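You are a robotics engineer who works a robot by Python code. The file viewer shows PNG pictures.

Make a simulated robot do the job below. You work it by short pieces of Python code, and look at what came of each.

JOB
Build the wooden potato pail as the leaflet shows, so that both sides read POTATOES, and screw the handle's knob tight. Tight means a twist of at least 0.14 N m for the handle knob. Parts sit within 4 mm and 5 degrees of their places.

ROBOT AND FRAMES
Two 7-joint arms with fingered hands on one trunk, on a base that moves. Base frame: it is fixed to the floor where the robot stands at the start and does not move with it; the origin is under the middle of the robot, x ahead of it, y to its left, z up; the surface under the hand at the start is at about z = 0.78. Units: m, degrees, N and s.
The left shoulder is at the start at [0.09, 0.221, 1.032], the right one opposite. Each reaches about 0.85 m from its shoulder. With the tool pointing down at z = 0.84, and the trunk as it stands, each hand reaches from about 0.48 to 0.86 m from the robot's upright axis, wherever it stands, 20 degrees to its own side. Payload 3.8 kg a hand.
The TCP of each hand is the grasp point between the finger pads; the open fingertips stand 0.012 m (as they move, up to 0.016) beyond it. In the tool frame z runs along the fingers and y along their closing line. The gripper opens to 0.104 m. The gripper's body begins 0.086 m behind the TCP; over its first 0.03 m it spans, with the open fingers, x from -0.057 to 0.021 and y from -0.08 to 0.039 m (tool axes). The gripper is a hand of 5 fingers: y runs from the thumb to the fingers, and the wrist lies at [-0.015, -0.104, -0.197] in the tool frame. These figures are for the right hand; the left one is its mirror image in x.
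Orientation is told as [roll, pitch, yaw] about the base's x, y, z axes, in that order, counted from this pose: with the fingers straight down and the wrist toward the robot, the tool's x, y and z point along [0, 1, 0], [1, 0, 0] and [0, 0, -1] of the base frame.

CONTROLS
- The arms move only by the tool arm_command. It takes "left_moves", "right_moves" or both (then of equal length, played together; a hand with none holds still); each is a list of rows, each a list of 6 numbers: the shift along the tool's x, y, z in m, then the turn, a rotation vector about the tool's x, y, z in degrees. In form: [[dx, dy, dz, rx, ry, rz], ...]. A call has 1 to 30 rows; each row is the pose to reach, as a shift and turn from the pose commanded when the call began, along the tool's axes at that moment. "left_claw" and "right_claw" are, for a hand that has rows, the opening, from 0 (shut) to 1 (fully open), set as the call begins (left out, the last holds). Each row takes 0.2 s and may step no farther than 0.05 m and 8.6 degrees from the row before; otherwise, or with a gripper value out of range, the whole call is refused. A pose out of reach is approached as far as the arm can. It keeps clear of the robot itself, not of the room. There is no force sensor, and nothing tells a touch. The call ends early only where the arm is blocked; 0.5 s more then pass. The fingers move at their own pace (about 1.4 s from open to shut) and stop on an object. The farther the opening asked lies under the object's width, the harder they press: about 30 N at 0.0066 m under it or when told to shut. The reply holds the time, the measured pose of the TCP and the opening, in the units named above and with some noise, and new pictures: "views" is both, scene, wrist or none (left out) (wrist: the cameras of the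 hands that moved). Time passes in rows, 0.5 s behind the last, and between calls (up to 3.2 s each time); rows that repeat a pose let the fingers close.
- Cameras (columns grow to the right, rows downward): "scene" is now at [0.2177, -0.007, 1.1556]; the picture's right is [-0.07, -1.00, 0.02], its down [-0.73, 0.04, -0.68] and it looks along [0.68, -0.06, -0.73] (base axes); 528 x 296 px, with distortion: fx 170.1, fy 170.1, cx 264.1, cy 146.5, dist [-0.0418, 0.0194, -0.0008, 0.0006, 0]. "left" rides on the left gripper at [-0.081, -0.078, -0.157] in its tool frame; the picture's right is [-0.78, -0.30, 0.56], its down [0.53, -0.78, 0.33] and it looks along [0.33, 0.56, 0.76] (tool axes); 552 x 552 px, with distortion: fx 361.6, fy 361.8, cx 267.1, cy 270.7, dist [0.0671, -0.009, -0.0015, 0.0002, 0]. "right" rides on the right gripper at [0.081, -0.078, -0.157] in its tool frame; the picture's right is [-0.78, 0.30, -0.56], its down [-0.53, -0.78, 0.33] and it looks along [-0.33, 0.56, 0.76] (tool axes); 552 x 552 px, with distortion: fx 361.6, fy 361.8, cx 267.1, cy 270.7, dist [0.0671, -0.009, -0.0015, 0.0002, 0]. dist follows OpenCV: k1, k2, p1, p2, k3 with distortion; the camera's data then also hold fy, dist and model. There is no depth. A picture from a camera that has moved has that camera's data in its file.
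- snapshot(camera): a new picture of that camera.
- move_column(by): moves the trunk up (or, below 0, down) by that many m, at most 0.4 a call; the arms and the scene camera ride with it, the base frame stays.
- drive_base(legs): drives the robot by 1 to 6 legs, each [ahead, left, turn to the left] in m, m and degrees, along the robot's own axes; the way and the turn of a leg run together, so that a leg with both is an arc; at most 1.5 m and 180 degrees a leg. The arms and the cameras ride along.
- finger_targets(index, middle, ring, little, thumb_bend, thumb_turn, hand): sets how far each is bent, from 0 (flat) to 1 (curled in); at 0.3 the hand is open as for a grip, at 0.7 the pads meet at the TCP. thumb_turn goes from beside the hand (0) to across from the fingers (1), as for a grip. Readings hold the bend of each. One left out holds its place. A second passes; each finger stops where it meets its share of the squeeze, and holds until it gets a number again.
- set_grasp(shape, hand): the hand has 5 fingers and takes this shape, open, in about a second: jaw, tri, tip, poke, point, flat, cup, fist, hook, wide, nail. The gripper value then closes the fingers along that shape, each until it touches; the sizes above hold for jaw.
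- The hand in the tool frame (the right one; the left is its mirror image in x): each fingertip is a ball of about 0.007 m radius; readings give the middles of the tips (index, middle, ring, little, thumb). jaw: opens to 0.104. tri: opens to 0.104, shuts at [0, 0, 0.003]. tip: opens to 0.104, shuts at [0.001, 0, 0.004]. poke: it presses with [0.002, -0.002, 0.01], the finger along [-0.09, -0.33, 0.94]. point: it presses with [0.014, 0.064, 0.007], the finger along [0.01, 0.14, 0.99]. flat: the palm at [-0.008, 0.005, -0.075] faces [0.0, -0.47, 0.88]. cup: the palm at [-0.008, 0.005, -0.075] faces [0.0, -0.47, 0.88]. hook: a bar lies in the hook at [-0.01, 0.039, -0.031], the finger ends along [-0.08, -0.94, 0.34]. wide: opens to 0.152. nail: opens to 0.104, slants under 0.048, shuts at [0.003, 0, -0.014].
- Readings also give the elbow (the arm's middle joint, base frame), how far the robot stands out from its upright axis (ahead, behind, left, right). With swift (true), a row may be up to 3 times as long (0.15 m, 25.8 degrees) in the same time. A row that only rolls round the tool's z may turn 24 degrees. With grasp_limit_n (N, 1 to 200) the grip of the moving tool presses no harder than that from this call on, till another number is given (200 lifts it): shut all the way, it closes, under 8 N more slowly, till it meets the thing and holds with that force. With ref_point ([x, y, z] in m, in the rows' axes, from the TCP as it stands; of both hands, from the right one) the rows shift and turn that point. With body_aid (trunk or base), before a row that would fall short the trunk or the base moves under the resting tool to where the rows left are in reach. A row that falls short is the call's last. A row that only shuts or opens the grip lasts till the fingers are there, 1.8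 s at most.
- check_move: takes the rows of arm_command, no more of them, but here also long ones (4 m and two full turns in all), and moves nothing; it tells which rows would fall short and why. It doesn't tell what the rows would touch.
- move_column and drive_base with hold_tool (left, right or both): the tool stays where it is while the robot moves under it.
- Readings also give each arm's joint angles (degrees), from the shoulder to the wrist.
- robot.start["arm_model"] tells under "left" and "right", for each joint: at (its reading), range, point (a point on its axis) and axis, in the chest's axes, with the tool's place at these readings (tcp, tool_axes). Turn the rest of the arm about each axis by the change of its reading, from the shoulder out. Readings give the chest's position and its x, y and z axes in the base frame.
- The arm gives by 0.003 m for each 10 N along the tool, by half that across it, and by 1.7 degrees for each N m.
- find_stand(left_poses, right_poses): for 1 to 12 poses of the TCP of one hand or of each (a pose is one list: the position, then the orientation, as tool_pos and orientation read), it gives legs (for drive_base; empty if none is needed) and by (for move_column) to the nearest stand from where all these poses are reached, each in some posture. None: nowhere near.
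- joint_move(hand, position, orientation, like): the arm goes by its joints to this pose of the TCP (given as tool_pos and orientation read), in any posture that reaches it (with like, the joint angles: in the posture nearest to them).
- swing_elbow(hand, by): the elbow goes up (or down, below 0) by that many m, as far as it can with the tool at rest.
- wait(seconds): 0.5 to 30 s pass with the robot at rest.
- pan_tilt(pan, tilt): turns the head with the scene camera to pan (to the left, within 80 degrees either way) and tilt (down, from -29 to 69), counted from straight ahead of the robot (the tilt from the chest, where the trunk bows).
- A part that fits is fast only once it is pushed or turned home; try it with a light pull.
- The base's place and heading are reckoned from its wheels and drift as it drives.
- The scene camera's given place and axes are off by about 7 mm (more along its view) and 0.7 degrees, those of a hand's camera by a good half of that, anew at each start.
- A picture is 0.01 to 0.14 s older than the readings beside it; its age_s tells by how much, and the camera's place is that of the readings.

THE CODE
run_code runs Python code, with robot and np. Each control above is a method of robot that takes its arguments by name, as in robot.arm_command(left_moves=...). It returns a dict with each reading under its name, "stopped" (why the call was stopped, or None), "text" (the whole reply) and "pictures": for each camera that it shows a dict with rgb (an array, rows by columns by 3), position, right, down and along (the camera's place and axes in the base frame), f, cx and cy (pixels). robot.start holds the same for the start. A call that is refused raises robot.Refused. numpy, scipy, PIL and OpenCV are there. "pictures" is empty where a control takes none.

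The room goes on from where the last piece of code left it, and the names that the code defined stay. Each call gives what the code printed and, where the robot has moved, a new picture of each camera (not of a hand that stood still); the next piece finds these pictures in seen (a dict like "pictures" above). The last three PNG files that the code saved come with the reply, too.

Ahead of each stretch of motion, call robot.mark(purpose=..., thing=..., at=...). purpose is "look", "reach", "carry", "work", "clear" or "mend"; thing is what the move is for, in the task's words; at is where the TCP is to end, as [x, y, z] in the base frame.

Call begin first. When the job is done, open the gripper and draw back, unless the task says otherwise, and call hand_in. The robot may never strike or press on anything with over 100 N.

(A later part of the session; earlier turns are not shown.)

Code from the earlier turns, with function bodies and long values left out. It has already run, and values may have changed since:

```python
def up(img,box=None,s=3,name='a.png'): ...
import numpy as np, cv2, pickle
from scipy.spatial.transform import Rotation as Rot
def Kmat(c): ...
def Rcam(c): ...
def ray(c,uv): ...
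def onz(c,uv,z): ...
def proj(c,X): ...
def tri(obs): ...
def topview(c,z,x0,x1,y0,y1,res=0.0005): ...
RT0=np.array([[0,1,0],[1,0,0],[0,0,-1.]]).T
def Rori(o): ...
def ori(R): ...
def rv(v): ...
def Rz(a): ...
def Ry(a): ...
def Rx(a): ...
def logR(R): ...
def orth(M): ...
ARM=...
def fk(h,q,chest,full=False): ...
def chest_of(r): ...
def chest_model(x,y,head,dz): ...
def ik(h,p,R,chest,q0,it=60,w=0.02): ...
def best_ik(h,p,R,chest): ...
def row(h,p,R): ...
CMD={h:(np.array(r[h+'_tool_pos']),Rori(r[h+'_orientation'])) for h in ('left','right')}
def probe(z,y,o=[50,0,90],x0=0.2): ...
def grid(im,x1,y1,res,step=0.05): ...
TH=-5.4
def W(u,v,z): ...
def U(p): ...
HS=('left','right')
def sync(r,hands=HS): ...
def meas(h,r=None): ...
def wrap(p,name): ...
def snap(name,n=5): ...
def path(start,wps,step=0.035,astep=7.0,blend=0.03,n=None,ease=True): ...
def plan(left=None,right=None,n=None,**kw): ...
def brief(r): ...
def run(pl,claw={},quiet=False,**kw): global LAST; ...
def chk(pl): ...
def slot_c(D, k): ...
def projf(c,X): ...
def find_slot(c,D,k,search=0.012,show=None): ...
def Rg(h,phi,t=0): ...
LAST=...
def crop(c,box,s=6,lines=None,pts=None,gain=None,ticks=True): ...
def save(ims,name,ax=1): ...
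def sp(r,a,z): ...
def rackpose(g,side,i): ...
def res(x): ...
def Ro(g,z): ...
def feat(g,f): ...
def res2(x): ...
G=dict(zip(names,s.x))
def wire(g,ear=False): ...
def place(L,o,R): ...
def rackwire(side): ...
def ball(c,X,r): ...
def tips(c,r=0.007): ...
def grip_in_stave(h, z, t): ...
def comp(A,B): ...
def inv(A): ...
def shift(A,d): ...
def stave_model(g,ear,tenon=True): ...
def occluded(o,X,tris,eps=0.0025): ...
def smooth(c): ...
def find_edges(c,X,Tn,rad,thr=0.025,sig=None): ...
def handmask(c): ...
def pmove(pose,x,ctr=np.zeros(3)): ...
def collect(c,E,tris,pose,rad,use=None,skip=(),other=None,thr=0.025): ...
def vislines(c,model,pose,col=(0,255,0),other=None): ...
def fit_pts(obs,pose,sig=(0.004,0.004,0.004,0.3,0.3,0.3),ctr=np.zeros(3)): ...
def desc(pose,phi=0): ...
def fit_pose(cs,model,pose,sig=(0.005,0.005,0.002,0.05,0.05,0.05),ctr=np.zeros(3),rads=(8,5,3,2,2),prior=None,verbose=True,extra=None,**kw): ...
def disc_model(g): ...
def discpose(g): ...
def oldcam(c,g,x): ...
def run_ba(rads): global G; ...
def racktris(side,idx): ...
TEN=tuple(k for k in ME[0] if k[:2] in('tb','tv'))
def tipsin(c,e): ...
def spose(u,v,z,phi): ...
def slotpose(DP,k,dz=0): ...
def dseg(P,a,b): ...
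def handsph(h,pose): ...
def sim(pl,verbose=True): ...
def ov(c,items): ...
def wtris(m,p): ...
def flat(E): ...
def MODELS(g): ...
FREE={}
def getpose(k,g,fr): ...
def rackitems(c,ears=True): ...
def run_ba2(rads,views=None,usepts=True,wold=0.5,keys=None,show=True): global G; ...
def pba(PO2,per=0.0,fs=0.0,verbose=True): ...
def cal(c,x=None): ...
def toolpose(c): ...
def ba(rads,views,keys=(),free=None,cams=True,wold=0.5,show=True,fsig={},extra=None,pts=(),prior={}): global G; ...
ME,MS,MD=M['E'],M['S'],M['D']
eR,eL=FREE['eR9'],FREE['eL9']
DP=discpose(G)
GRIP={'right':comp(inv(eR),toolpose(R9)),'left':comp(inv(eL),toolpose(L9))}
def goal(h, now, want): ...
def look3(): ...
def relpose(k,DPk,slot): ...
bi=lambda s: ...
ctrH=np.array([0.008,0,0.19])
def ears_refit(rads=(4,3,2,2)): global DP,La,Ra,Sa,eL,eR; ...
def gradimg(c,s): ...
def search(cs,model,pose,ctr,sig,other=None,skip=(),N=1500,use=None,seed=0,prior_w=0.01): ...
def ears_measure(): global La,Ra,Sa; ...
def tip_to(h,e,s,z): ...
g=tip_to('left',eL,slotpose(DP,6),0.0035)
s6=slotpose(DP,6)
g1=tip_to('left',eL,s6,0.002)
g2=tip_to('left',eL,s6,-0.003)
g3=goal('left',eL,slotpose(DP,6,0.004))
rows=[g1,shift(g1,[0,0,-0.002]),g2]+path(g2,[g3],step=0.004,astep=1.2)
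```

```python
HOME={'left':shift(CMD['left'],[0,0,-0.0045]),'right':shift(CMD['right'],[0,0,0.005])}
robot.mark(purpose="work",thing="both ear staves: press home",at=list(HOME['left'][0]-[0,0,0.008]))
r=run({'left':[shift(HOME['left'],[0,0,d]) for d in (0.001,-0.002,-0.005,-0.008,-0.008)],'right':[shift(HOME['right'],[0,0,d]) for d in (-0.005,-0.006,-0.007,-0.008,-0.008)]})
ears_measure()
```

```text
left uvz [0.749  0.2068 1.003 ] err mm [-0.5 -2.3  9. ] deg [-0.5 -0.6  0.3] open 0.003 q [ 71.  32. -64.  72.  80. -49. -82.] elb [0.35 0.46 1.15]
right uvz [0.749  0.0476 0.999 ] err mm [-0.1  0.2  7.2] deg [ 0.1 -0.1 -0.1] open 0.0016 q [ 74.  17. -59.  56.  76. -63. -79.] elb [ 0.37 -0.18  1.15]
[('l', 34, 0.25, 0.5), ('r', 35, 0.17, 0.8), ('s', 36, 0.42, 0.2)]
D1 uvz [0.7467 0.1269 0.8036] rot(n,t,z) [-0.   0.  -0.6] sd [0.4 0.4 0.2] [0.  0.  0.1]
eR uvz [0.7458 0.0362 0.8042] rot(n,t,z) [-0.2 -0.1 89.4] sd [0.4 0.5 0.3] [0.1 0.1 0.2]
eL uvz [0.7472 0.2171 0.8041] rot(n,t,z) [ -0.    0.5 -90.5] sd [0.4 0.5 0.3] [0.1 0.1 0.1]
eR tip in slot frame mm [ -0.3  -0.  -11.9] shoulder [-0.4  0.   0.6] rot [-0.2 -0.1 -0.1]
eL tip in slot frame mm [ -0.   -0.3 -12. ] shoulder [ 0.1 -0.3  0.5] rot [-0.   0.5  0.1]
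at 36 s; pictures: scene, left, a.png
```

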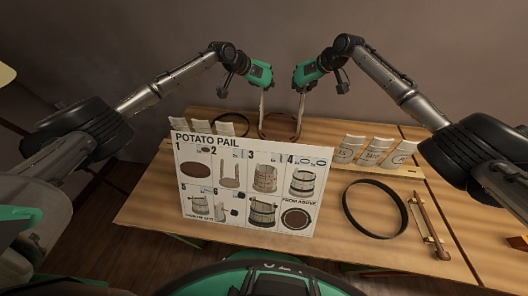

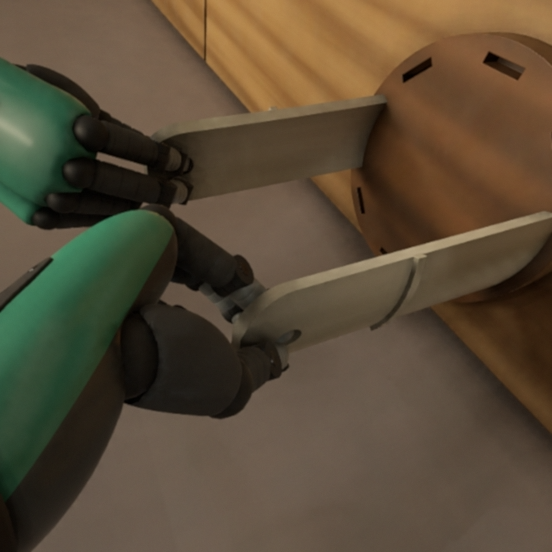

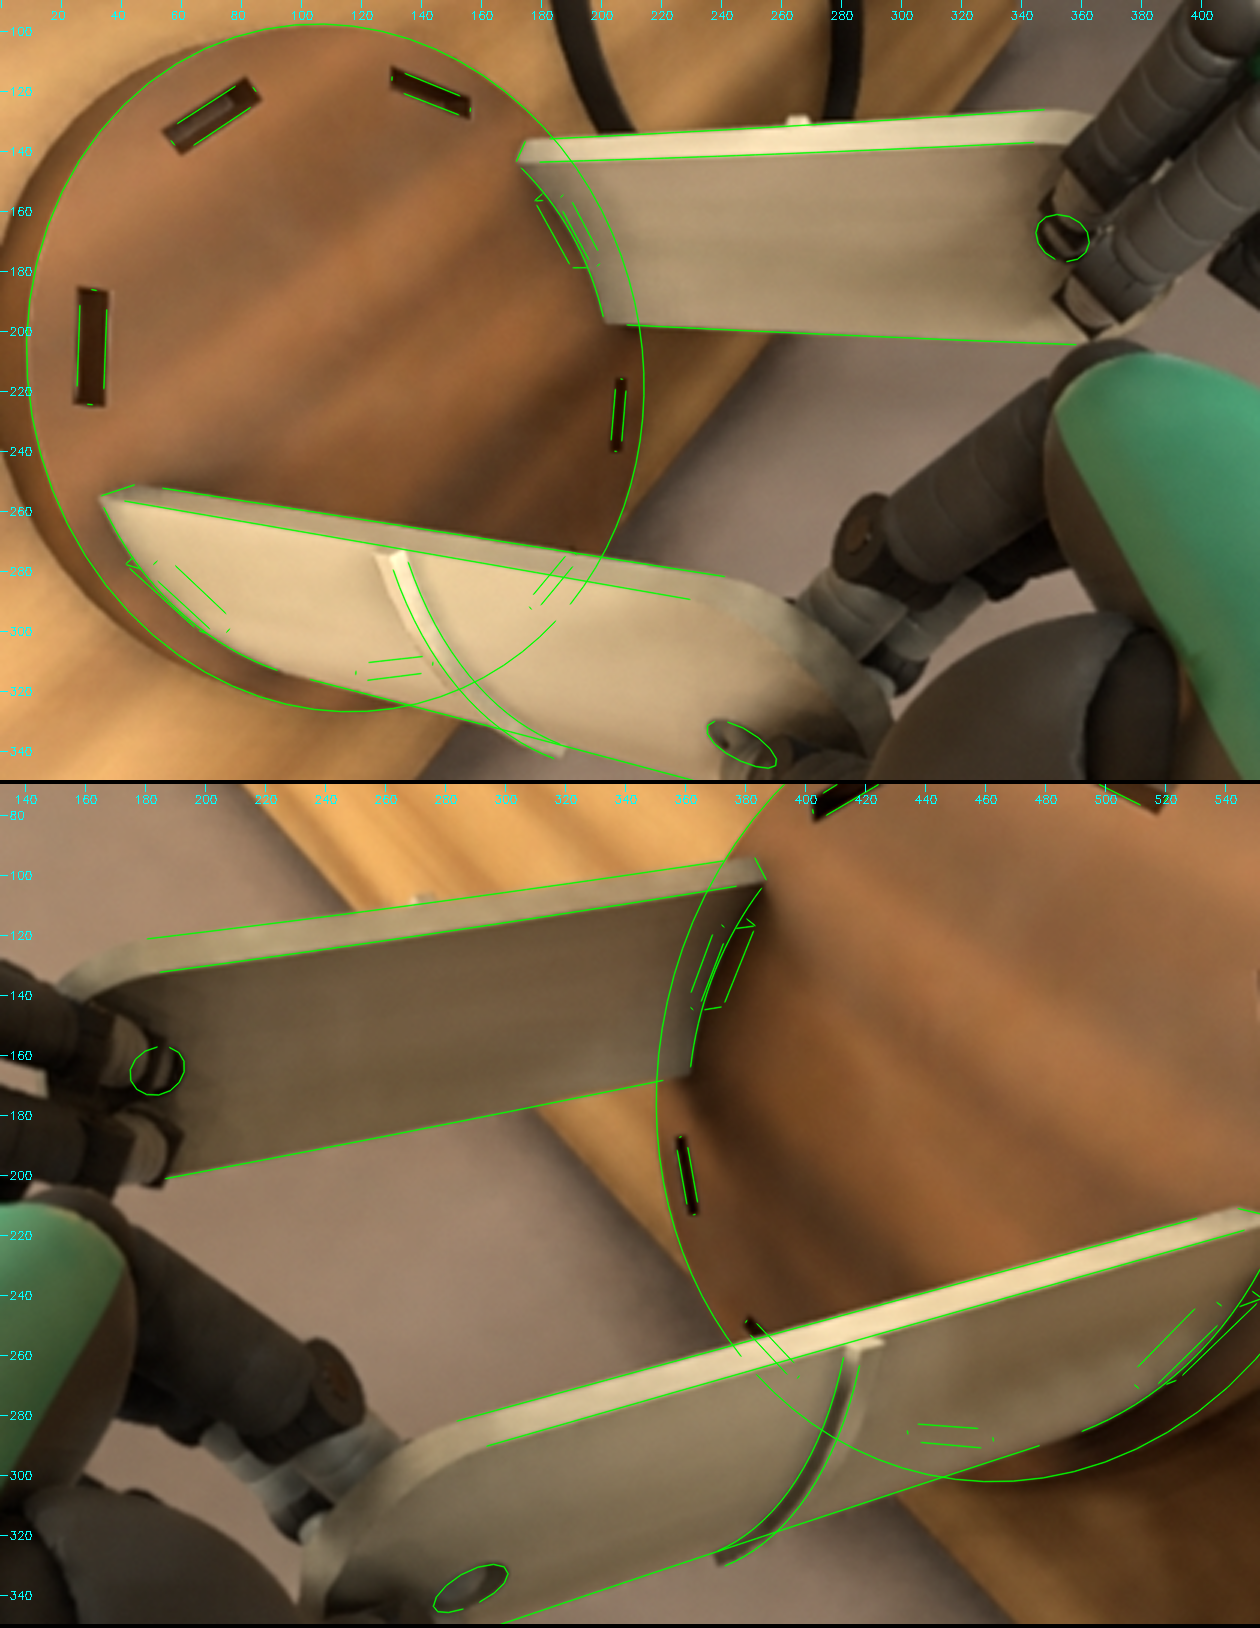

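```python
robot.mark(purpose="work",thing="both ear staves: light pull",at=list(HOME['left'][0]+[0,0,0.006]))
r=run({h:[shift(HOME[h],[0,0,d]) for d in (-0.003,0.001,0.004,0.006)] for h in HS})
La,Ra,Sa=look3()
for k in ('eR','eL'):FREE[k]=shift(FREE[k],[0,0,0.005])
FREE['D1']=search([La,Ra],MD,shift(DP,[0,0,0.003]),np.zeros(3),[0.002,0.002,0.003,0.02,0.02,0.01],other=np.vstack([wtris(ME,FREE['eR']),wtris(ME,FREE['eL'])]))
it=[('D','D1',()),('E','eR',('hi',)+TEN),('E','eL',('hi',)+TEN)]
ba((4,3,2,2),[(c,it) for c in (La,Ra,Sa)],free=['D1','eR','eL'],cams=False,fsig={'D1':[0.005]*3+[0.05]*3})
La,Ra,Sa=cal(La),cal(Ra),cal(Sa);relpose('eR',FREE['D1'],2);relpose('eL',FREE['D1'],6)
it=[(ME,FREE['eR']),(ME,FREE['eL']),(MD,FREE['D1'])];save([crop(Ra,(0,90,420,350),2,ov(Ra,it)),crop(La,(132,30,552,350),2,ov(La,it))],'a.png',0)
```

```text
left uvz [0.7489 0.209  1.0102] err mm [-0.6 -0.1  2.2] deg [-0.2  0.1  0.3] open 0.003 q [ 72.  32. -64.  72.  80. -51. -81.] elb [0.35 0.46 1.15]
right uvz [0.7498 0.0482 1.0071] err mm [0.6 0.8 1.3] deg [-0.1  0.3 -0.2] open 0.0016 q [ 75.  17. -58.  56.  76. -64. -78.] elb [ 0.38 -0.18  1.16]
[('l', 37, 0.25, 0.8), ('r', 38, 0.16, 1.1), ('s', 39, 0.37, 0.4)]
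D1 uvz [0.7463 0.126  0.8031] rot(n,t,z) [-0.2  0.2 -0.4] sd [0.5 0.5 0.5] [0.2 0.1 0.1]
eR uvz [0.7459 0.0355 0.8114] rot(n,t,z) [-0.1  0.  88.7] sd [0.5 0.5 0.5] [0.1 0.1 0.2]
eL uvz [0.7465 0.216  0.8093] rot(n,t,z) [ -0.1   0.1 -90.5] sd [0.5 0.5 0.5] [0.1 0.1 0.1]
eR tip in slot frame mm [-0.2 -0.3 -4.5] shoulder [-0.2 -0.2  8.1] rot [-0.3 -0.1 -0.9]
eL tip in slot frame mm [ 0.2 -0.5 -6. ] shoulder [ 0.3 -0.5  6.5] rot [ 0.   0.3 -0. ]
at 37 s; pictures: scene, right, left, a.png
```

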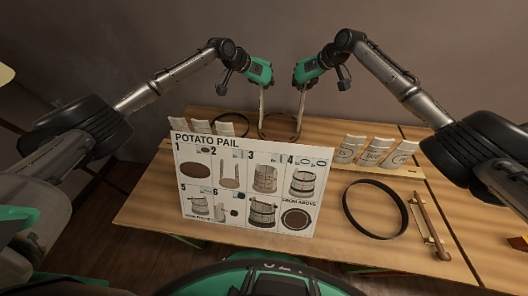

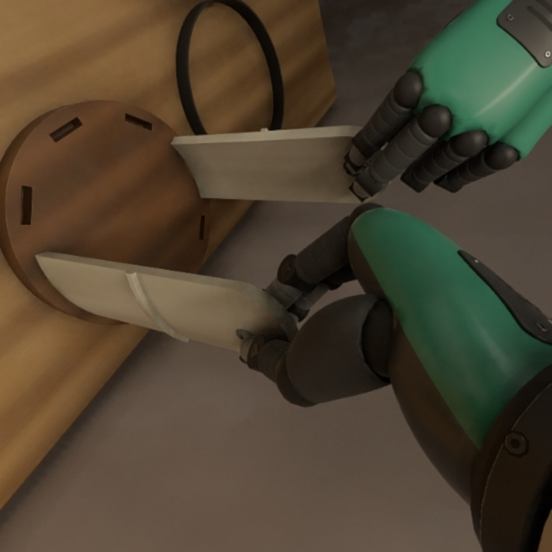

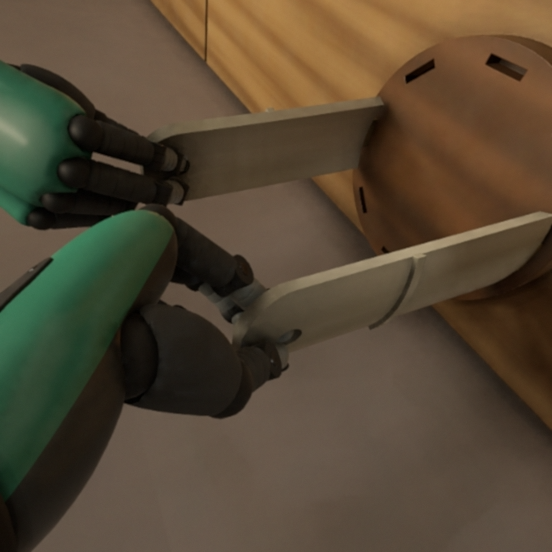

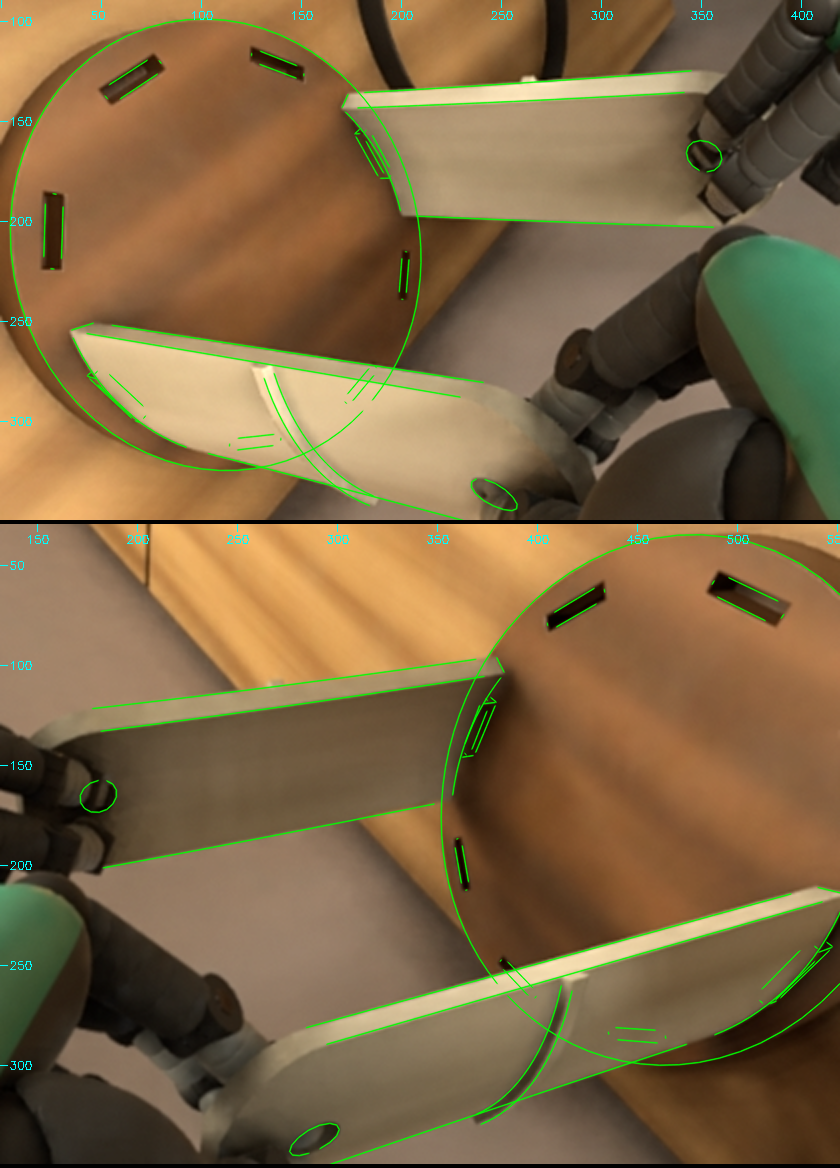

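```python
FREE['D1']=DP
robot.mark(purpose="work",thing="both ear staves: press home again",at=list(HOME['right'][0]-[0,0,0.013]))
zr=(0.011,0.016,0.016,0.011,0.006,0.001,-0.004,-0.008,-0.011,-0.013,-0.013);zl=(0.006,0.006,0.006,0.006,0.004,0.0,-0.004,-0.007,-0.010,-0.012,-0.012)
r=run({'right':[shift(HOME['right'],[0,0,d]) for d in zr],'left':[shift(HOME['left'],[0,0,d]) for d in zl]})
def ears_measure2(dz):
    global La,Ra,Sa
    La,Ra,Sa=look3()
    for k,s in (('eR',2),('eL',6)):FREE[k]=slotpose(DP,s,dz)
    it=[('D','D1',()),('E','eR',('hi',)+TEN),('E','eL',('hi',)+TEN)]
    ba((6,4,3,2,2),[(c,it) for c in (La,Ra,Sa)],free=['D1','eR','eL'],cams=False,fsig={'D1':[0.005]*3+[0.05]*3})
    La,Ra,Sa=cal(La),cal(Ra),cal(Sa);relpose('eR',FREE['D1'],2);relpose('eL',FREE['D1'],6)
ears_measure2(0)
```

```text
left uvz [0.7461 0.2078 1.0026] err mm [-3.4 -1.3 12.6] deg [-0.7 -0.9  0.5] open 0.003 q [ 71.  32. -65.  72.  80. -48. -82.] elb [0.35 0.46 1.15]
right uvz [0.7451 0.0531 1.01  ] err mm [-4.   5.6 23.2] deg [ 0.5 -1.  -0.1] open 0.0028 q [ 75.  18. -60.  57.  76. -62. -78.] elb [ 0.37 -0.18  1.16]
[('l', 40, 0.21, 0.6), ('r', 41, 0.17, 0.4), ('s', 42, 0.44, 0.4)]
D1 uvz [0.7466 0.126  0.8032] rot(n,t,z) [-0.1  0.1 -0.4] sd [0.5 0.5 0.5] [0.2 0.1 0.1]
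eR uvz [0.7476 0.0344 0.8063] rot(n,t,z) [-1.8  0.8 88.8] sd [0.5 0.5 0.6] [0.1 0.1 0.2]
eL uvz [0.7469 0.2162 0.8039] rot(n,t,z) [  0.7   0.4 -91. ] sd [0.5 0.5 0.6] [0.1 0.1 0.1]
eR tip in slot frame mm [-1.4 -2.  -9.5] shoulder [-1.3 -1.6  3. ] rot [-1.8  0.7 -0.7]
eL tip in slot frame mm [  0.   -0.2 -11.7] shoulder [ 0.1 -0.4  0.8] rot [ 0.7  0.5 -0.6]
at 39 s; pictures: scene, right, left
```

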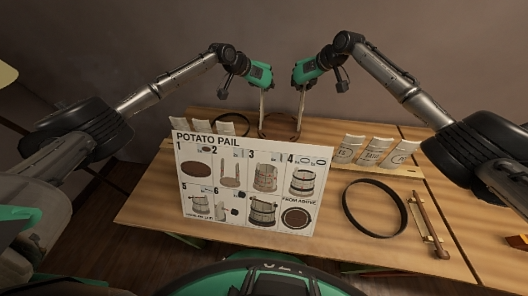

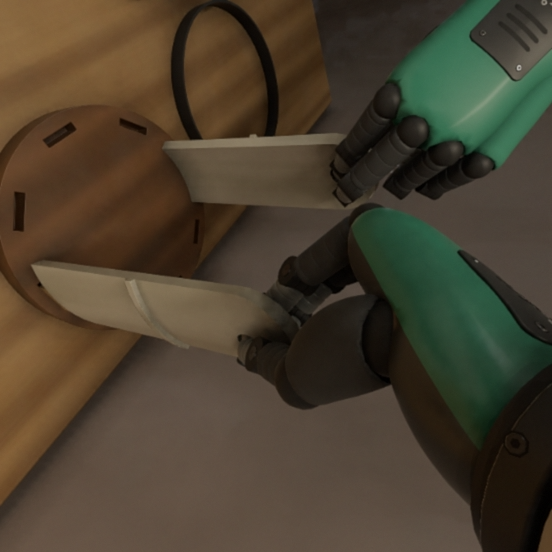

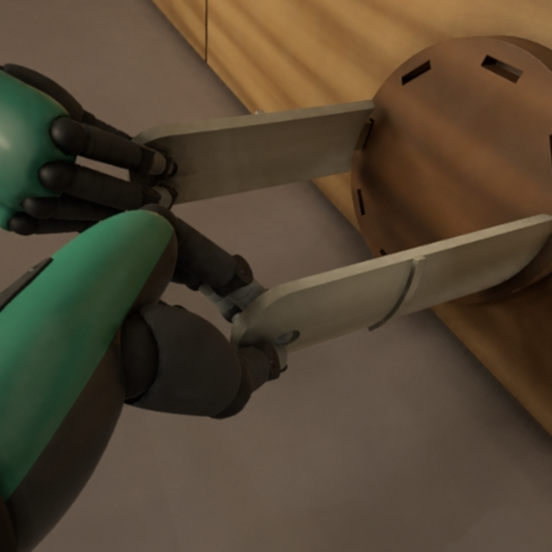

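```python
Lb,Rb=La,Ra
robot.mark(purpose="mend",thing="right ear stave: ease off",at=list(HOME['right'][0]+[0,0,0.015]))
r=run({'right':[shift(HOME['right'],[0,0,d]) for d in (-0.003,0.007,0.013,0.015)],'left':[shift(HOME['left'],[0,0,d]) for d in (-0.008,-0.004,-0.002,-0.001)]})
La,Ra,Sa=look3()
FREE['D1']=DP;FREE['eL']=slotpose(DP,6)
FREE['eR']=search([La,Ra],ME,slotpose(DP,2,0.015),ctrH,[0.002,0.002,0.003,0.03,0.03,0.03],other=wtris(ME,FREE['eL']),skip=TEN);ears_refit()
save([crop(Lb,(340,90,400,170),8),crop(La,(340,90,400,170),8)],'b.png')
```

```text
left uvz [0.7504 0.2082 1.0041] err mm [ 1.  -0.9  3.1] deg [-0.3 -0.2  0.2] open 0.0021 q [ 72.  32. -65.  72.  80. -50. -82.] elb [0.34 0.46 1.15]
right uvz [0.7488 0.0456 1.0157] err mm [-0.3 -1.8  0.9] deg [-0.   0.3 -0.3] open 0.0027 q [ 76.  18. -60.  57.  76. -64. -77.] elb [ 0.37 -0.19  1.16]
[('l', 43, 0.23, 1.6), ('r', 44, 0.2, 0.9), ('s', 45, 0.3, 0.2)]
D1 uvz [0.7471 0.1266 0.8036] rot(n,t,z) [-0.   0.  -0.5] sd [0.4 0.4 0.2] [0.  0.  0.1]
eR uvz [0.7546 0.0391 0.8214] rot(n,t,z) [-2.9 -1.7 85.6] sd [0.4 0.5 0.3] [0.1 0.1 0.2]
eL uvz [0.7475 0.217  0.8043] rot(n,t,z) [  0.3  -0.  -92. ] sd [0.4 0.5 0.3] [0.1 0.1 0.1]
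eR tip in slot frame mm [ 3.2 -8.9  5.3] shoulder [ 2.9 -8.2 17.8] rot [-3.  -1.6 -4. ]
eL tip in slot frame mm [ -0.1  -0.3 -11.8] shoulder [-0.1 -0.3  0.7] rot [ 0.3 -0.  -1.5]
at 41 s; pictures: scene, right, left, a.png, b.png
```

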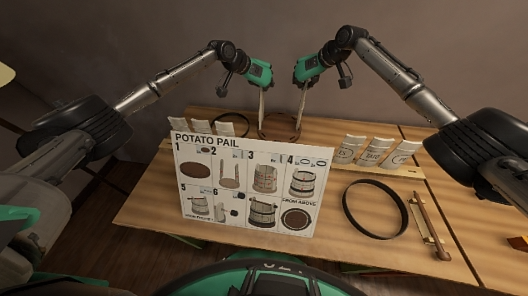

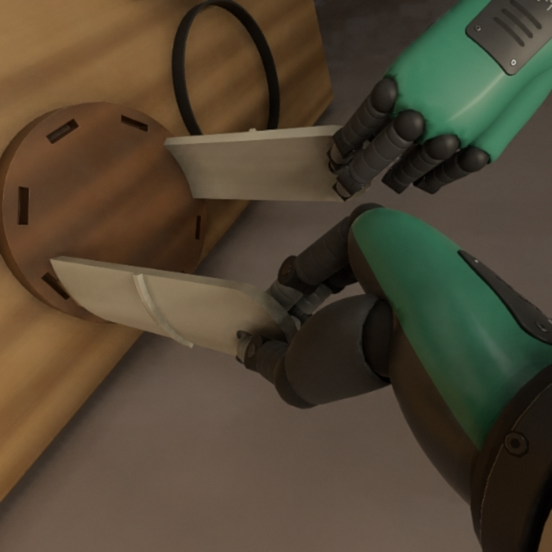

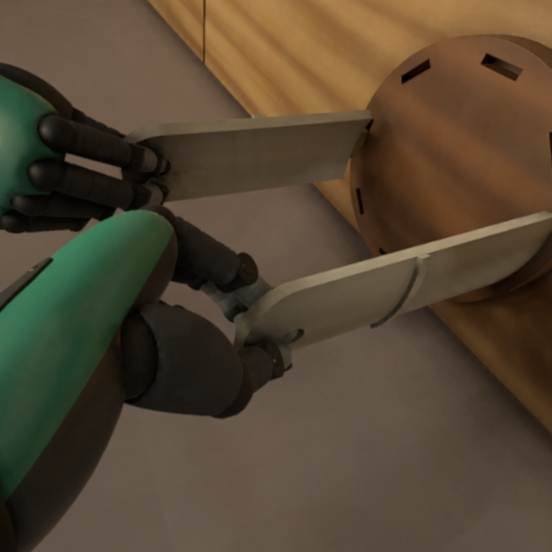

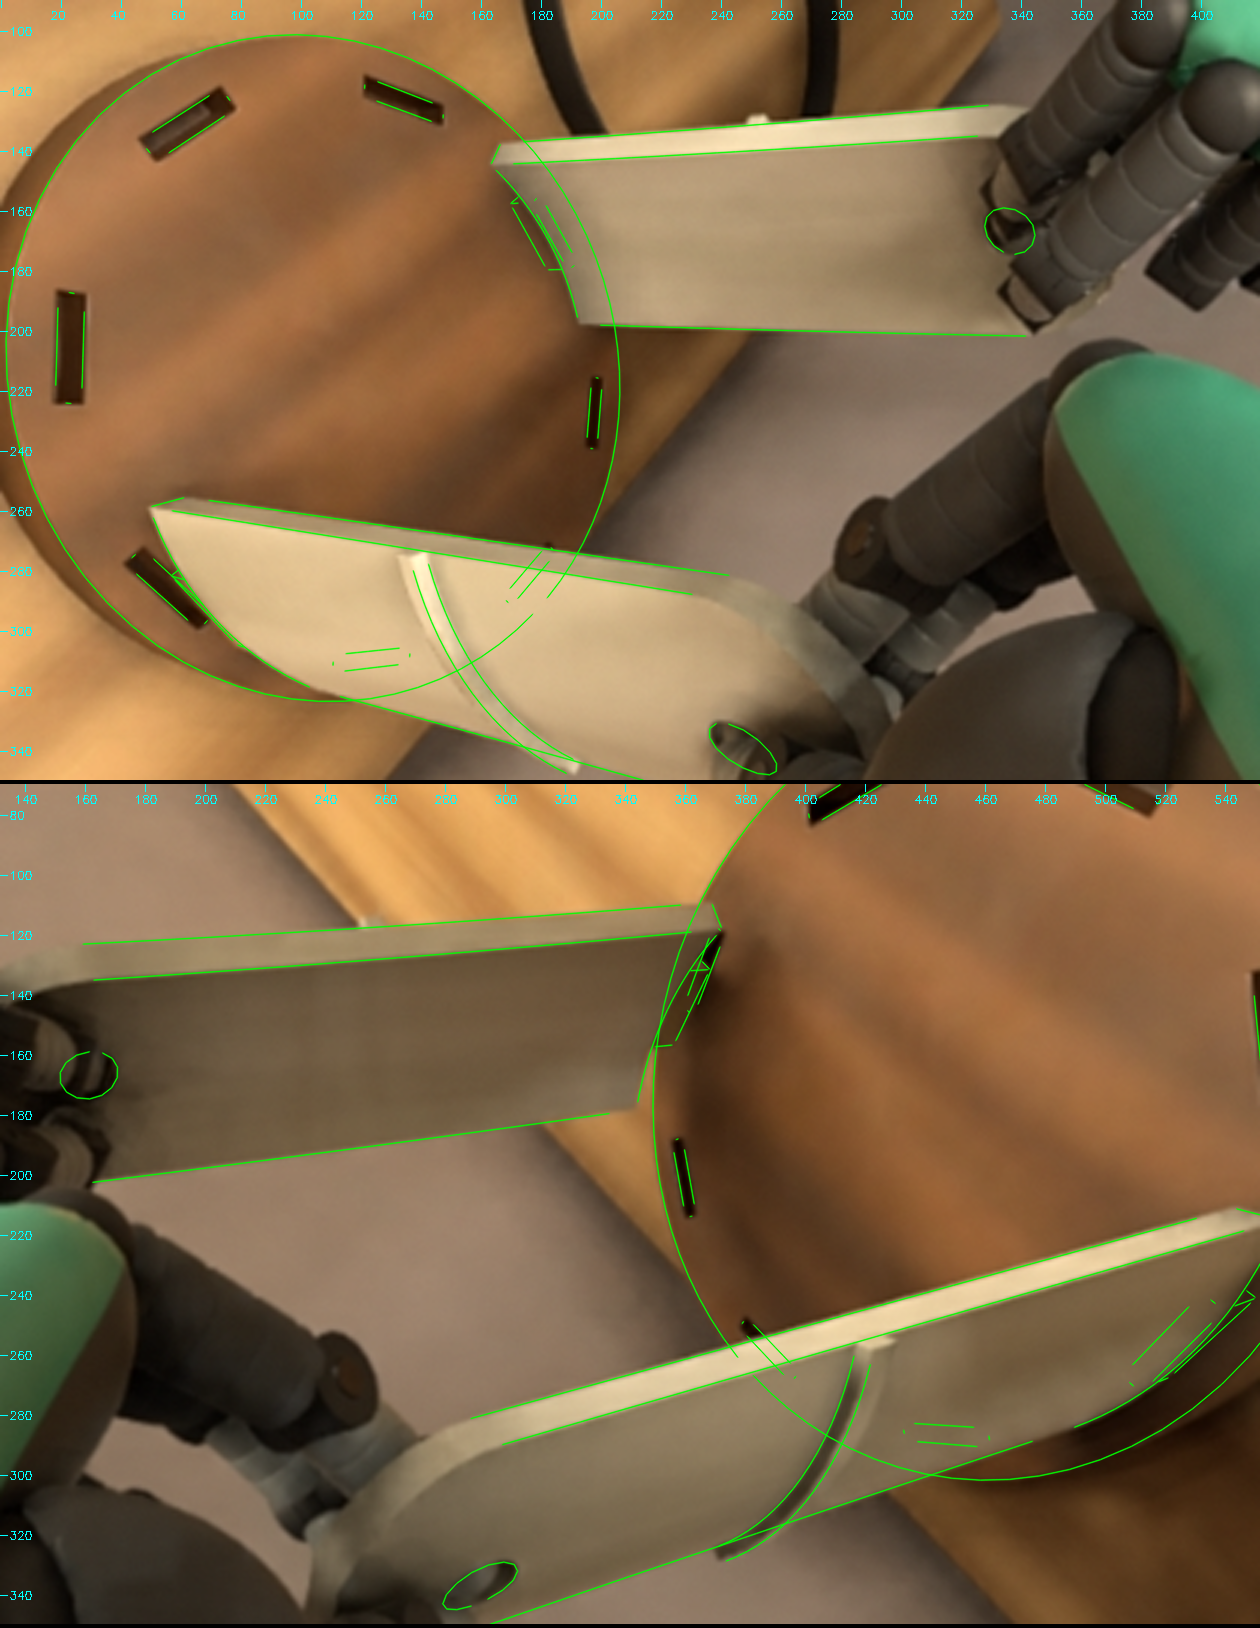

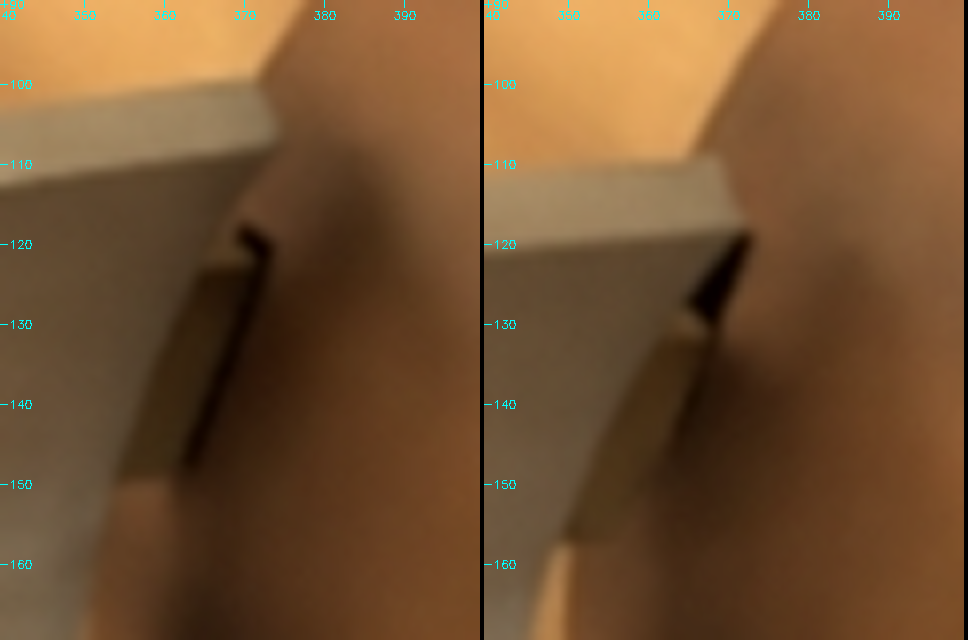

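```python
g=goal('right',eR,slotpose(DP,2,0.016))
robot.mark(purpose="mend",thing="right ear stave: back over its slot",at=list(g[0]))
pl=plan(right=[g],left=[shift(HOME['left'],[0,0,0.002])],step=0.005,astep=1.5)
r=run(pl)
La,Ra,Sa=look3()
FREE['eR']=search([La,Ra],ME,slotpose(DP,2,0.016),ctrH,[0.002,0.002,0.002,0.02,0.02,0.03],other=wtris(ME,FREE['eL']),skip=TEN);FREE['eL']=slotpose(DP,6,0.001);ears_refit()
```

```text
left uvz [0.7499 0.2096 1.0048] err mm [0.5 0.5 0.8] deg [-0.   0.1 -0.1] open 0.0031 q [ 72.  32. -65.  72.  80. -50. -82.] elb [0.35 0.46 1.15]
right uvz [0.7501 0.0487 1.0123] err mm [-0.  -1.2 -0.4] deg [ 0.1  0.  -0.1] open 0.0016 q [ 78.  14. -59.  49.  80. -68. -85.] elb [ 0.38 -0.16  1.17]
[('l', 46, 0.27, 1.1), ('r', 47, 0.17, 1.0), ('s', 48, 0.39, 0.5)]
D1 uvz [0.7466 0.1261 0.8036] rot(n,t,z) [-0.   0.  -0.5] sd [0.4 0.4 0.2] [0.  0.  0.1]
eR uvz [0.7409 0.0315 0.8192] rot(n,t,z) [ 1.5  1.1 91.7] sd [0.4 0.5 0.3] [0.1 0.1 0.2]
eL uvz [0.747  0.2161 0.8043] rot(n,t,z) [  0.3  -0.  -90.6] sd [0.4 0.5 0.3] [0.1 0.1 0.1]
eR tip in slot frame mm [-4.6  5.2  3. ] shoulder [-4.3  4.9 15.6] rot [1.5 1.1 2.2]
eL tip in slot frame mm [  0.3  -0.3 -11.8] shoulder [ 0.3 -0.4  0.8] rot [ 0.3 -0.  -0.1]
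at 43 s; pictures: scene, right, a.png
```

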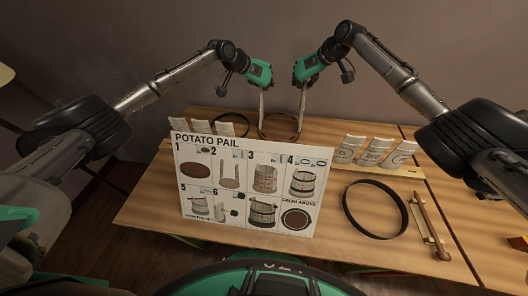

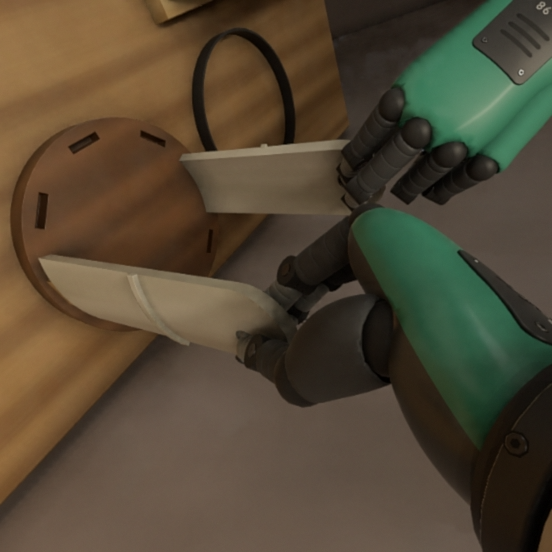

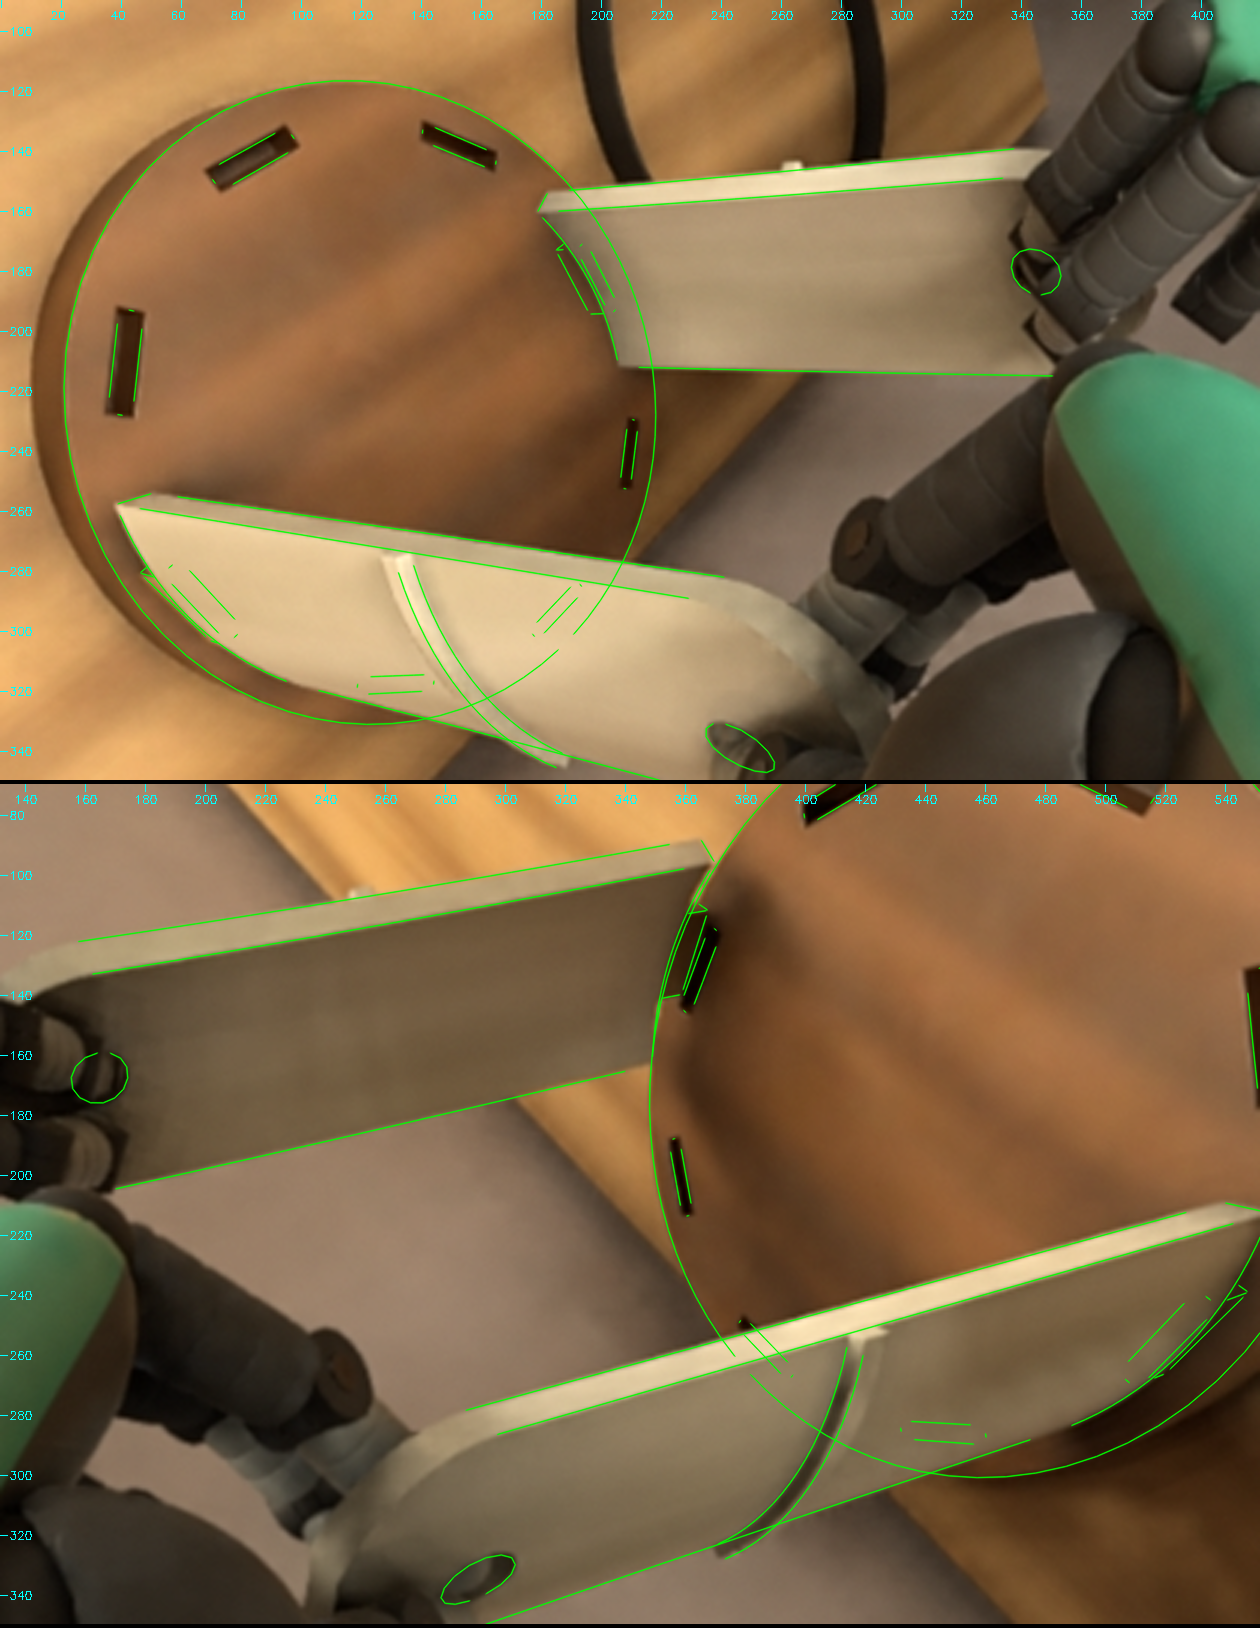

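```python
def tip_yaw_to(h,e,s,z):
    tip=e[0]+e[1]@[0,0,-G['tl']];a=logR(e[1]@s[1].T)[2];Rr=rv([0,0,-a]);return s[0]+s[1]@[0,0,z]+Rr@(CMD[h][0]-tip),Rr@CMD[h][1]
g=tip_yaw_to('right',eR,slotpose(DP,2),0.002)
robot.mark(purpose="mend",thing="right ear stave: back over its slot",at=list(g[0]))
r=run(plan(right=[g],left=[shift(HOME['left'],[0,0,0.004])],step=0.004,astep=1.5))
La,Ra,Sa=look3()
FREE['eR']=search([La,Ra],ME,comp(toolpose(Ra),inv(GRIP['right'])),ctrH,[0.002,0.002,0.002,0.02,0.02,0.03],other=wtris(ME,FREE['eL']),skip=TEN);FREE['eL']=slotpose(DP,6,0.002);ears_refit()
import os; os.remove('a.png')
```

```text
left uvz [0.7501 0.2098 1.0074] err mm [0.7 0.7 1.4] deg [-0.1  0.2 -0.1] open 0.0031 q [ 72.  32. -65.  71.  81. -50. -82.] elb [0.35 0.46 1.15]
right uvz [0.756  0.054  1.0126] err mm [-0.2 -0.   0.9] deg [ 0.2  0.1 -0.2] open 0.0016 q [ 79.  12. -59.  46.  79. -67. -83.] elb [ 0.39 -0.15  1.18]
[('l', 49, 0.25, 0.9), ('r', 50, 0.19, 1.2), ('s', 51, 0.37, 0.1)]
D1 uvz [0.7469 0.1267 0.8036] rot(n,t,z) [-0.   0.  -0.5] sd [0.4 0.4 0.2] [0.  0.  0.1]
eR uvz [0.7467 0.0368 0.8181] rot(n,t,z) [ 1.7  1.1 89.5] sd [0.4 0.5 0.3] [0.1 0.1 0.1]
eL uvz [0.7477 0.217  0.8069] rot(n,t,z) [ -0.    0.1 -90. ] sd [0.4 0.5 0.3] [0.1 0.1 0.1]
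eR tip in slot frame mm [ 0.2 -0.1  2. ] shoulder [ 0.4 -0.5 14.5] rot [ 1.7  1.1 -0.1]
eL tip in slot frame mm [ 0.   0.  -9.3] shoulder [0.  0.  3.3] rot [-0.   0.1  0.4]
at 44 s; pictures: scene, right
```

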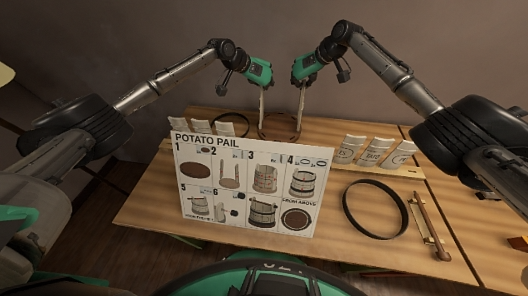

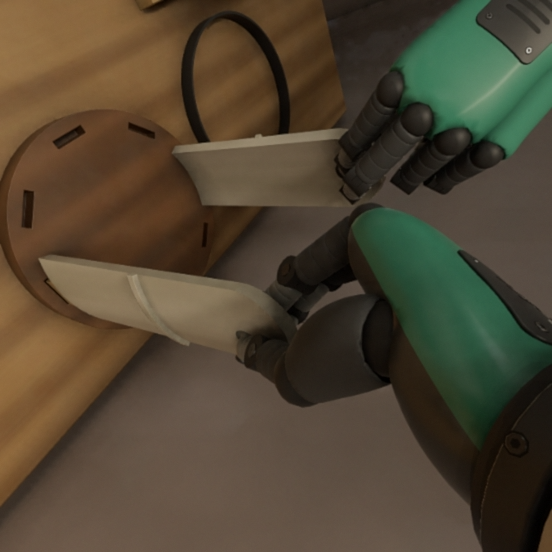

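```python
g1=shift(CMD['right'],[0,0,-0.003]);g2=shift(CMD['right'],[0,0,-0.006]);g3=goal('right',eR,slotpose(DP,2,0.003))
rows=[g1,g2]+path(g2,[g3],step=0.004,astep=1.2)
robot.mark(purpose="carry",thing="both ear staves: set down",at=list(g3[0]))
r=run({'right':rows,'left':path(CMD['left'],[shift(CMD['left'],[0,0,-0.004])],n=len(rows))})
La,Ra,Sa=look3()
FREE['eR']=slotpose(DP,2,0.003);FREE['eL']=slotpose(DP,6,0.0);ears_refit((6,4,3,2,2));os.remove('a.png')
ch=chest_of(LAST);print(U(ch[0]),[U(fk(h,LAST[h+'_joint angles'],ch,True)[2][1]) for h in HS])
```

```text
left uvz [0.7501 0.2075 1.0042] err mm [ 0.7 -1.6  2.2] deg [-0.1  0.1 -0.1] open 0.0026 q [ 72.  32. -65.  72.  80. -50. -82.] elb [0.35 0.46 1.15]
right uvz [0.7511 0.0502 1.0029] err mm [1.3 0.2 2.2] deg [-0.  -0.1 -0.2] open 0.0015 q [ 76.  16. -59.  53.  78. -65. -82.] elb [ 0.38 -0.17  1.16]
[('l', 52, 0.26, 0.9), ('r', 53, 0.16, 0.9), ('s', 54, 0.39, 0.2)]
D1 uvz [0.7466 0.1266 0.8035] rot(n,t,z) [-0.   0.  -0.4] sd [0.4 0.4 0.2] [0.  0.  0.1]
eR uvz [0.7464 0.0363 0.8076] rot(n,t,z) [ 0.   0.2 89.5] sd [0.4 0.5 0.3] [0.1 0.1 0.2]
eL uvz [0.7468 0.2171 0.8039] rot(n,t,z) [  0.2   0.4 -90.9] sd [0.4 0.5 0.3] [0.1 0.1 0.1]
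eR tip in slot frame mm [-0.1 -0.4 -8.5] shoulder [-0.  -0.4  4. ] rot [ 0.   0.2 -0.1]
eL tip in slot frame mm [ -0.2  -0.3 -12.1] shoulder [-0.1 -0.3  0.4] rot [ 0.2  0.4 -0.6]
[0.0586 0.105  1.238 ] [array([0.098 , 0.3261, 1.2358]), array([ 0.0982, -0.1161,  1.2359])]
at 46 s; pictures: scene, right
```

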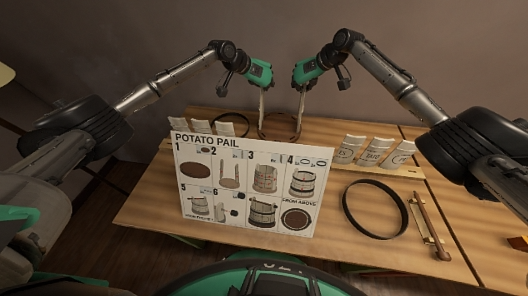

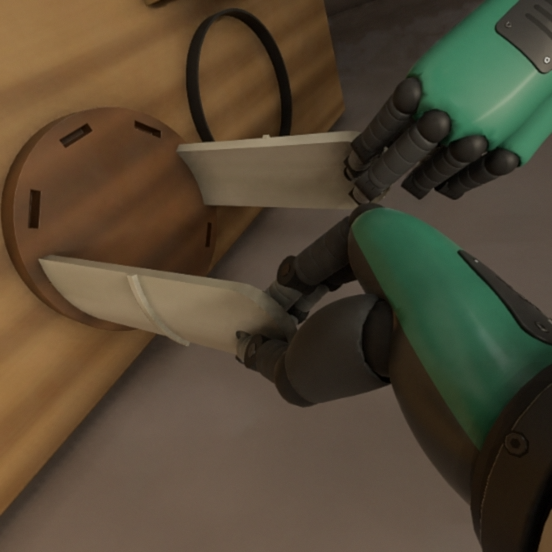

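```python
def grip_s(h,t=0,rev=False,z=0.138,lat=0.0,pitch=2.6):
    r_=Ro(G,z)-G['T']/2;a=np.degrees(lat/r_);p=sp(r_,a,z);R=Rz(-a)@Ry(pitch)@(Rz(180) if rev else np.eye(3))@RT0@Ry(-t if h=='right' else t);return p,R
def all_ik(h,p,R,ch,n=30,seed=0):
    rng=np.random.default_rng(seed);lo,hi=ARM[h]['rng'].T;out=[]
    for i in range(n):
        q0=np.array([70,30,-60,60,0,0,0])+rng.normal(size=7)*[20,20,40,20,90,60,110];q,e,pts=ik(h,p,R,ch,np.clip(q0,lo,hi),it=50)
        out.append((e,q,pts))
    good=[o for o in out if o[0]<1e-3]
    if not good: return min(o[0] for o in out),[]
    good.sort(key=lambda o:-min(np.min(o[1]-lo),np.min(hi-o[1]),40));return 0,good
def chm(u,v,head,dz): p=W(u,v,0);return chest_model(p[0],p[1],TH+head,dz)
print(U([*LAST['robot x, y, heading'][:2],0]),U(chm(0.071,0.1,0,0.18)[0]))
for name,ch in (('now',chest_of(LAST)),('turn25',chm(0.06,0.05,25,0.18)),('dz.12',chm(0.071,0.1,0,0.12))):
  for i in (0,1):
    for t in (-25,0,25):
        p,R=comp(rackpose(G,'R',i),grip_s('right',t,True));e,g=all_ik('right',p,R,ch,16)
        print(name,i,t,round(e,3),len(g),[(o[1].round().tolist(),U(o[2][3]).round(2).tolist()) for o in g[:2]])
```

```text
[0.0704 0.0995 0.    ] [0.0646 0.1    1.2327]
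now 0 -25 0 11 [([93.0, 2.0, -142.0, 28.0, -50.0, 113.0, 25.0], [0.39, -0.11, 1.21]), ([94.0, 1.0, -147.0, 28.0, -46.0, 112.0, 24.0], [0.39, -0.1, 1.21])]
now 0 0 0 10 [([98.0, 14.0, -137.0, 37.0, -40.0, 107.0, 13.0], [0.39, -0.17, 1.24]), ([97.0, 15.0, -133.0, 37.0, -43.0, 107.0, 14.0], [0.39, -0.17, 1.23])]
now 0 25 0 10 [([92.0, 21.0, -126.0, 31.0, -33.0, 110.0, -3.0], [0.38, -0.2, 1.21]), ([91.0, 22.0, -123.0, 31.0, -36.0, 111.0, -2.0], [0.38, -0.2, 1.21])]
now 1 -25 0 11 [([96.0, 12.0, -143.0, 34.0, -55.0, 109.0, 19.0], [0.39, -0.16, 1.22]), ([96.0, 11.0, -147.0, 34.0, -52.0, 109.0, 18.0], [0.39, -0.16, 1.23])]
now 1 0 0 7 [([95.0, -4.0, 132.0, 32.0, -141.0, -108.0, 160.0], [0.39, -0.12, 1.22]), ([96.0, 20.0, -139.0, 32.0, -44.0, 109.0, 2.0], [0.38, -0.2, 1.23])]
now 1 25 0.009 0 []
turn25 0 -25 0 12 [([110.0, 43.0, -139.0, 72.0, -54.0, 103.0, 49.0], [0.47, -0.21, 1.27]), ([111.0, 42.0, -141.0, 72.0, 127.0, -103.0, -132.0], [0.47, -0.21, 1.27])]
turn25 0 0 0 13 [([110.0, 59.0, -129.0, 77.0, -52.0, 99.0, 35.0], [0.44, -0.28, 1.26]), ([111.0, 58.0, -132.0, 77.0, -51.0, 98.0, 34.0], [0.44, -0.28, 1.26])]
turn25 0 25 0 13 [([99.0, 70.0, -115.0, 75.0, -46.0, 98.0, 17.0], [0.41, -0.32, 1.23]), ([98.0, 70.0, -114.0, 75.0, -46.0, 98.0, 17.0], [0.41, -0.33, 1.23])]
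turn25 1 -25 0 14 [([112.0, 56.0, -139.0, 76.0, -64.0, 106.0, 43.0], [0.44, -0.27, 1.26]), ([110.0, 57.0, -135.0, 76.0, -66.0, 107.0, 44.0], [0.44, -0.27, 1.26])]
turn25 1 0 0 13 [([112.0, 69.0, -131.0, 76.0, -60.0, 104.0, 26.0], [0.41, -0.32, 1.25]), ([107.0, 70.0, -123.0, 76.0, -62.0, 105.0, 27.0], [0.41, -0.33, 1.24])]
turn25 1 25 0 13 [([108.0, 14.0, 127.0, 69.0, -133.0, -103.0, 129.0], [0.47, -0.11, 1.28]), ([97.0, 77.0, -113.0, 69.0, -51.0, 105.0, 7.0], [0.39, -0.35, 1.22])]
dz.12 0 -25 0 10 [([115.0, 9.0, -143.0, 53.0, -44.0, 111.0, 34.0], [0.41, -0.15, 1.23]), ([114.0, 11.0, -138.0, 53.0, -49.0, 113.0, 35.0], [0.41, -0.16, 1.22])]
dz.12 0 0 0 12 [([117.0, 21.0, -137.0, 57.0, -38.0, 106.0, 21.0], [0.4, -0.21, 1.23]), ([116.0, 22.0, -134.0, 57.0, 140.0, -107.0, -158.0], [0.4, -0.21, 1.23])]
dz.12 0 25 0 10 [([108.0, 34.0, -120.0, 54.0, -37.0, 109.0, 9.0], [0.38, -0.26, 1.19]), ([106.0, 35.0, -116.0, 54.0, -40.0, 110.0, 11.0], [0.38, -0.27, 1.19])]
dz.12 1 -25 0 10 [([116.0, 21.0, -141.0, 57.0, -55.0, 111.0, 28.0], [0.4, -0.21, 1.23]), ([117.0, 19.0, -144.0, 57.0, -53.0, 110.0, 27.0], [0.4, -0.2, 1.23])]
dz.12 1 0 0 11 [([111.0, -15.0, 125.0, 54.0, -139.0, -108.0, 150.0], [0.41, -0.07, 1.21]), ([114.0, 31.0, -131.0, 54.0, -50.0, 111.0, 14.0], [0.38, -0.25, 1.22])]
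dz.12 1 25 0 10 [([112.0, 33.0, -139.0, 44.0, -29.0, 113.0, -8.0], [0.38, -0.26, 1.2]), ([114.0, 31.0, -146.0, 44.0, 156.0, -112.0, 170.0], [0.38, -0.26, 1.21])]
at 46 s; pictures: none, as the robot has not moved
```

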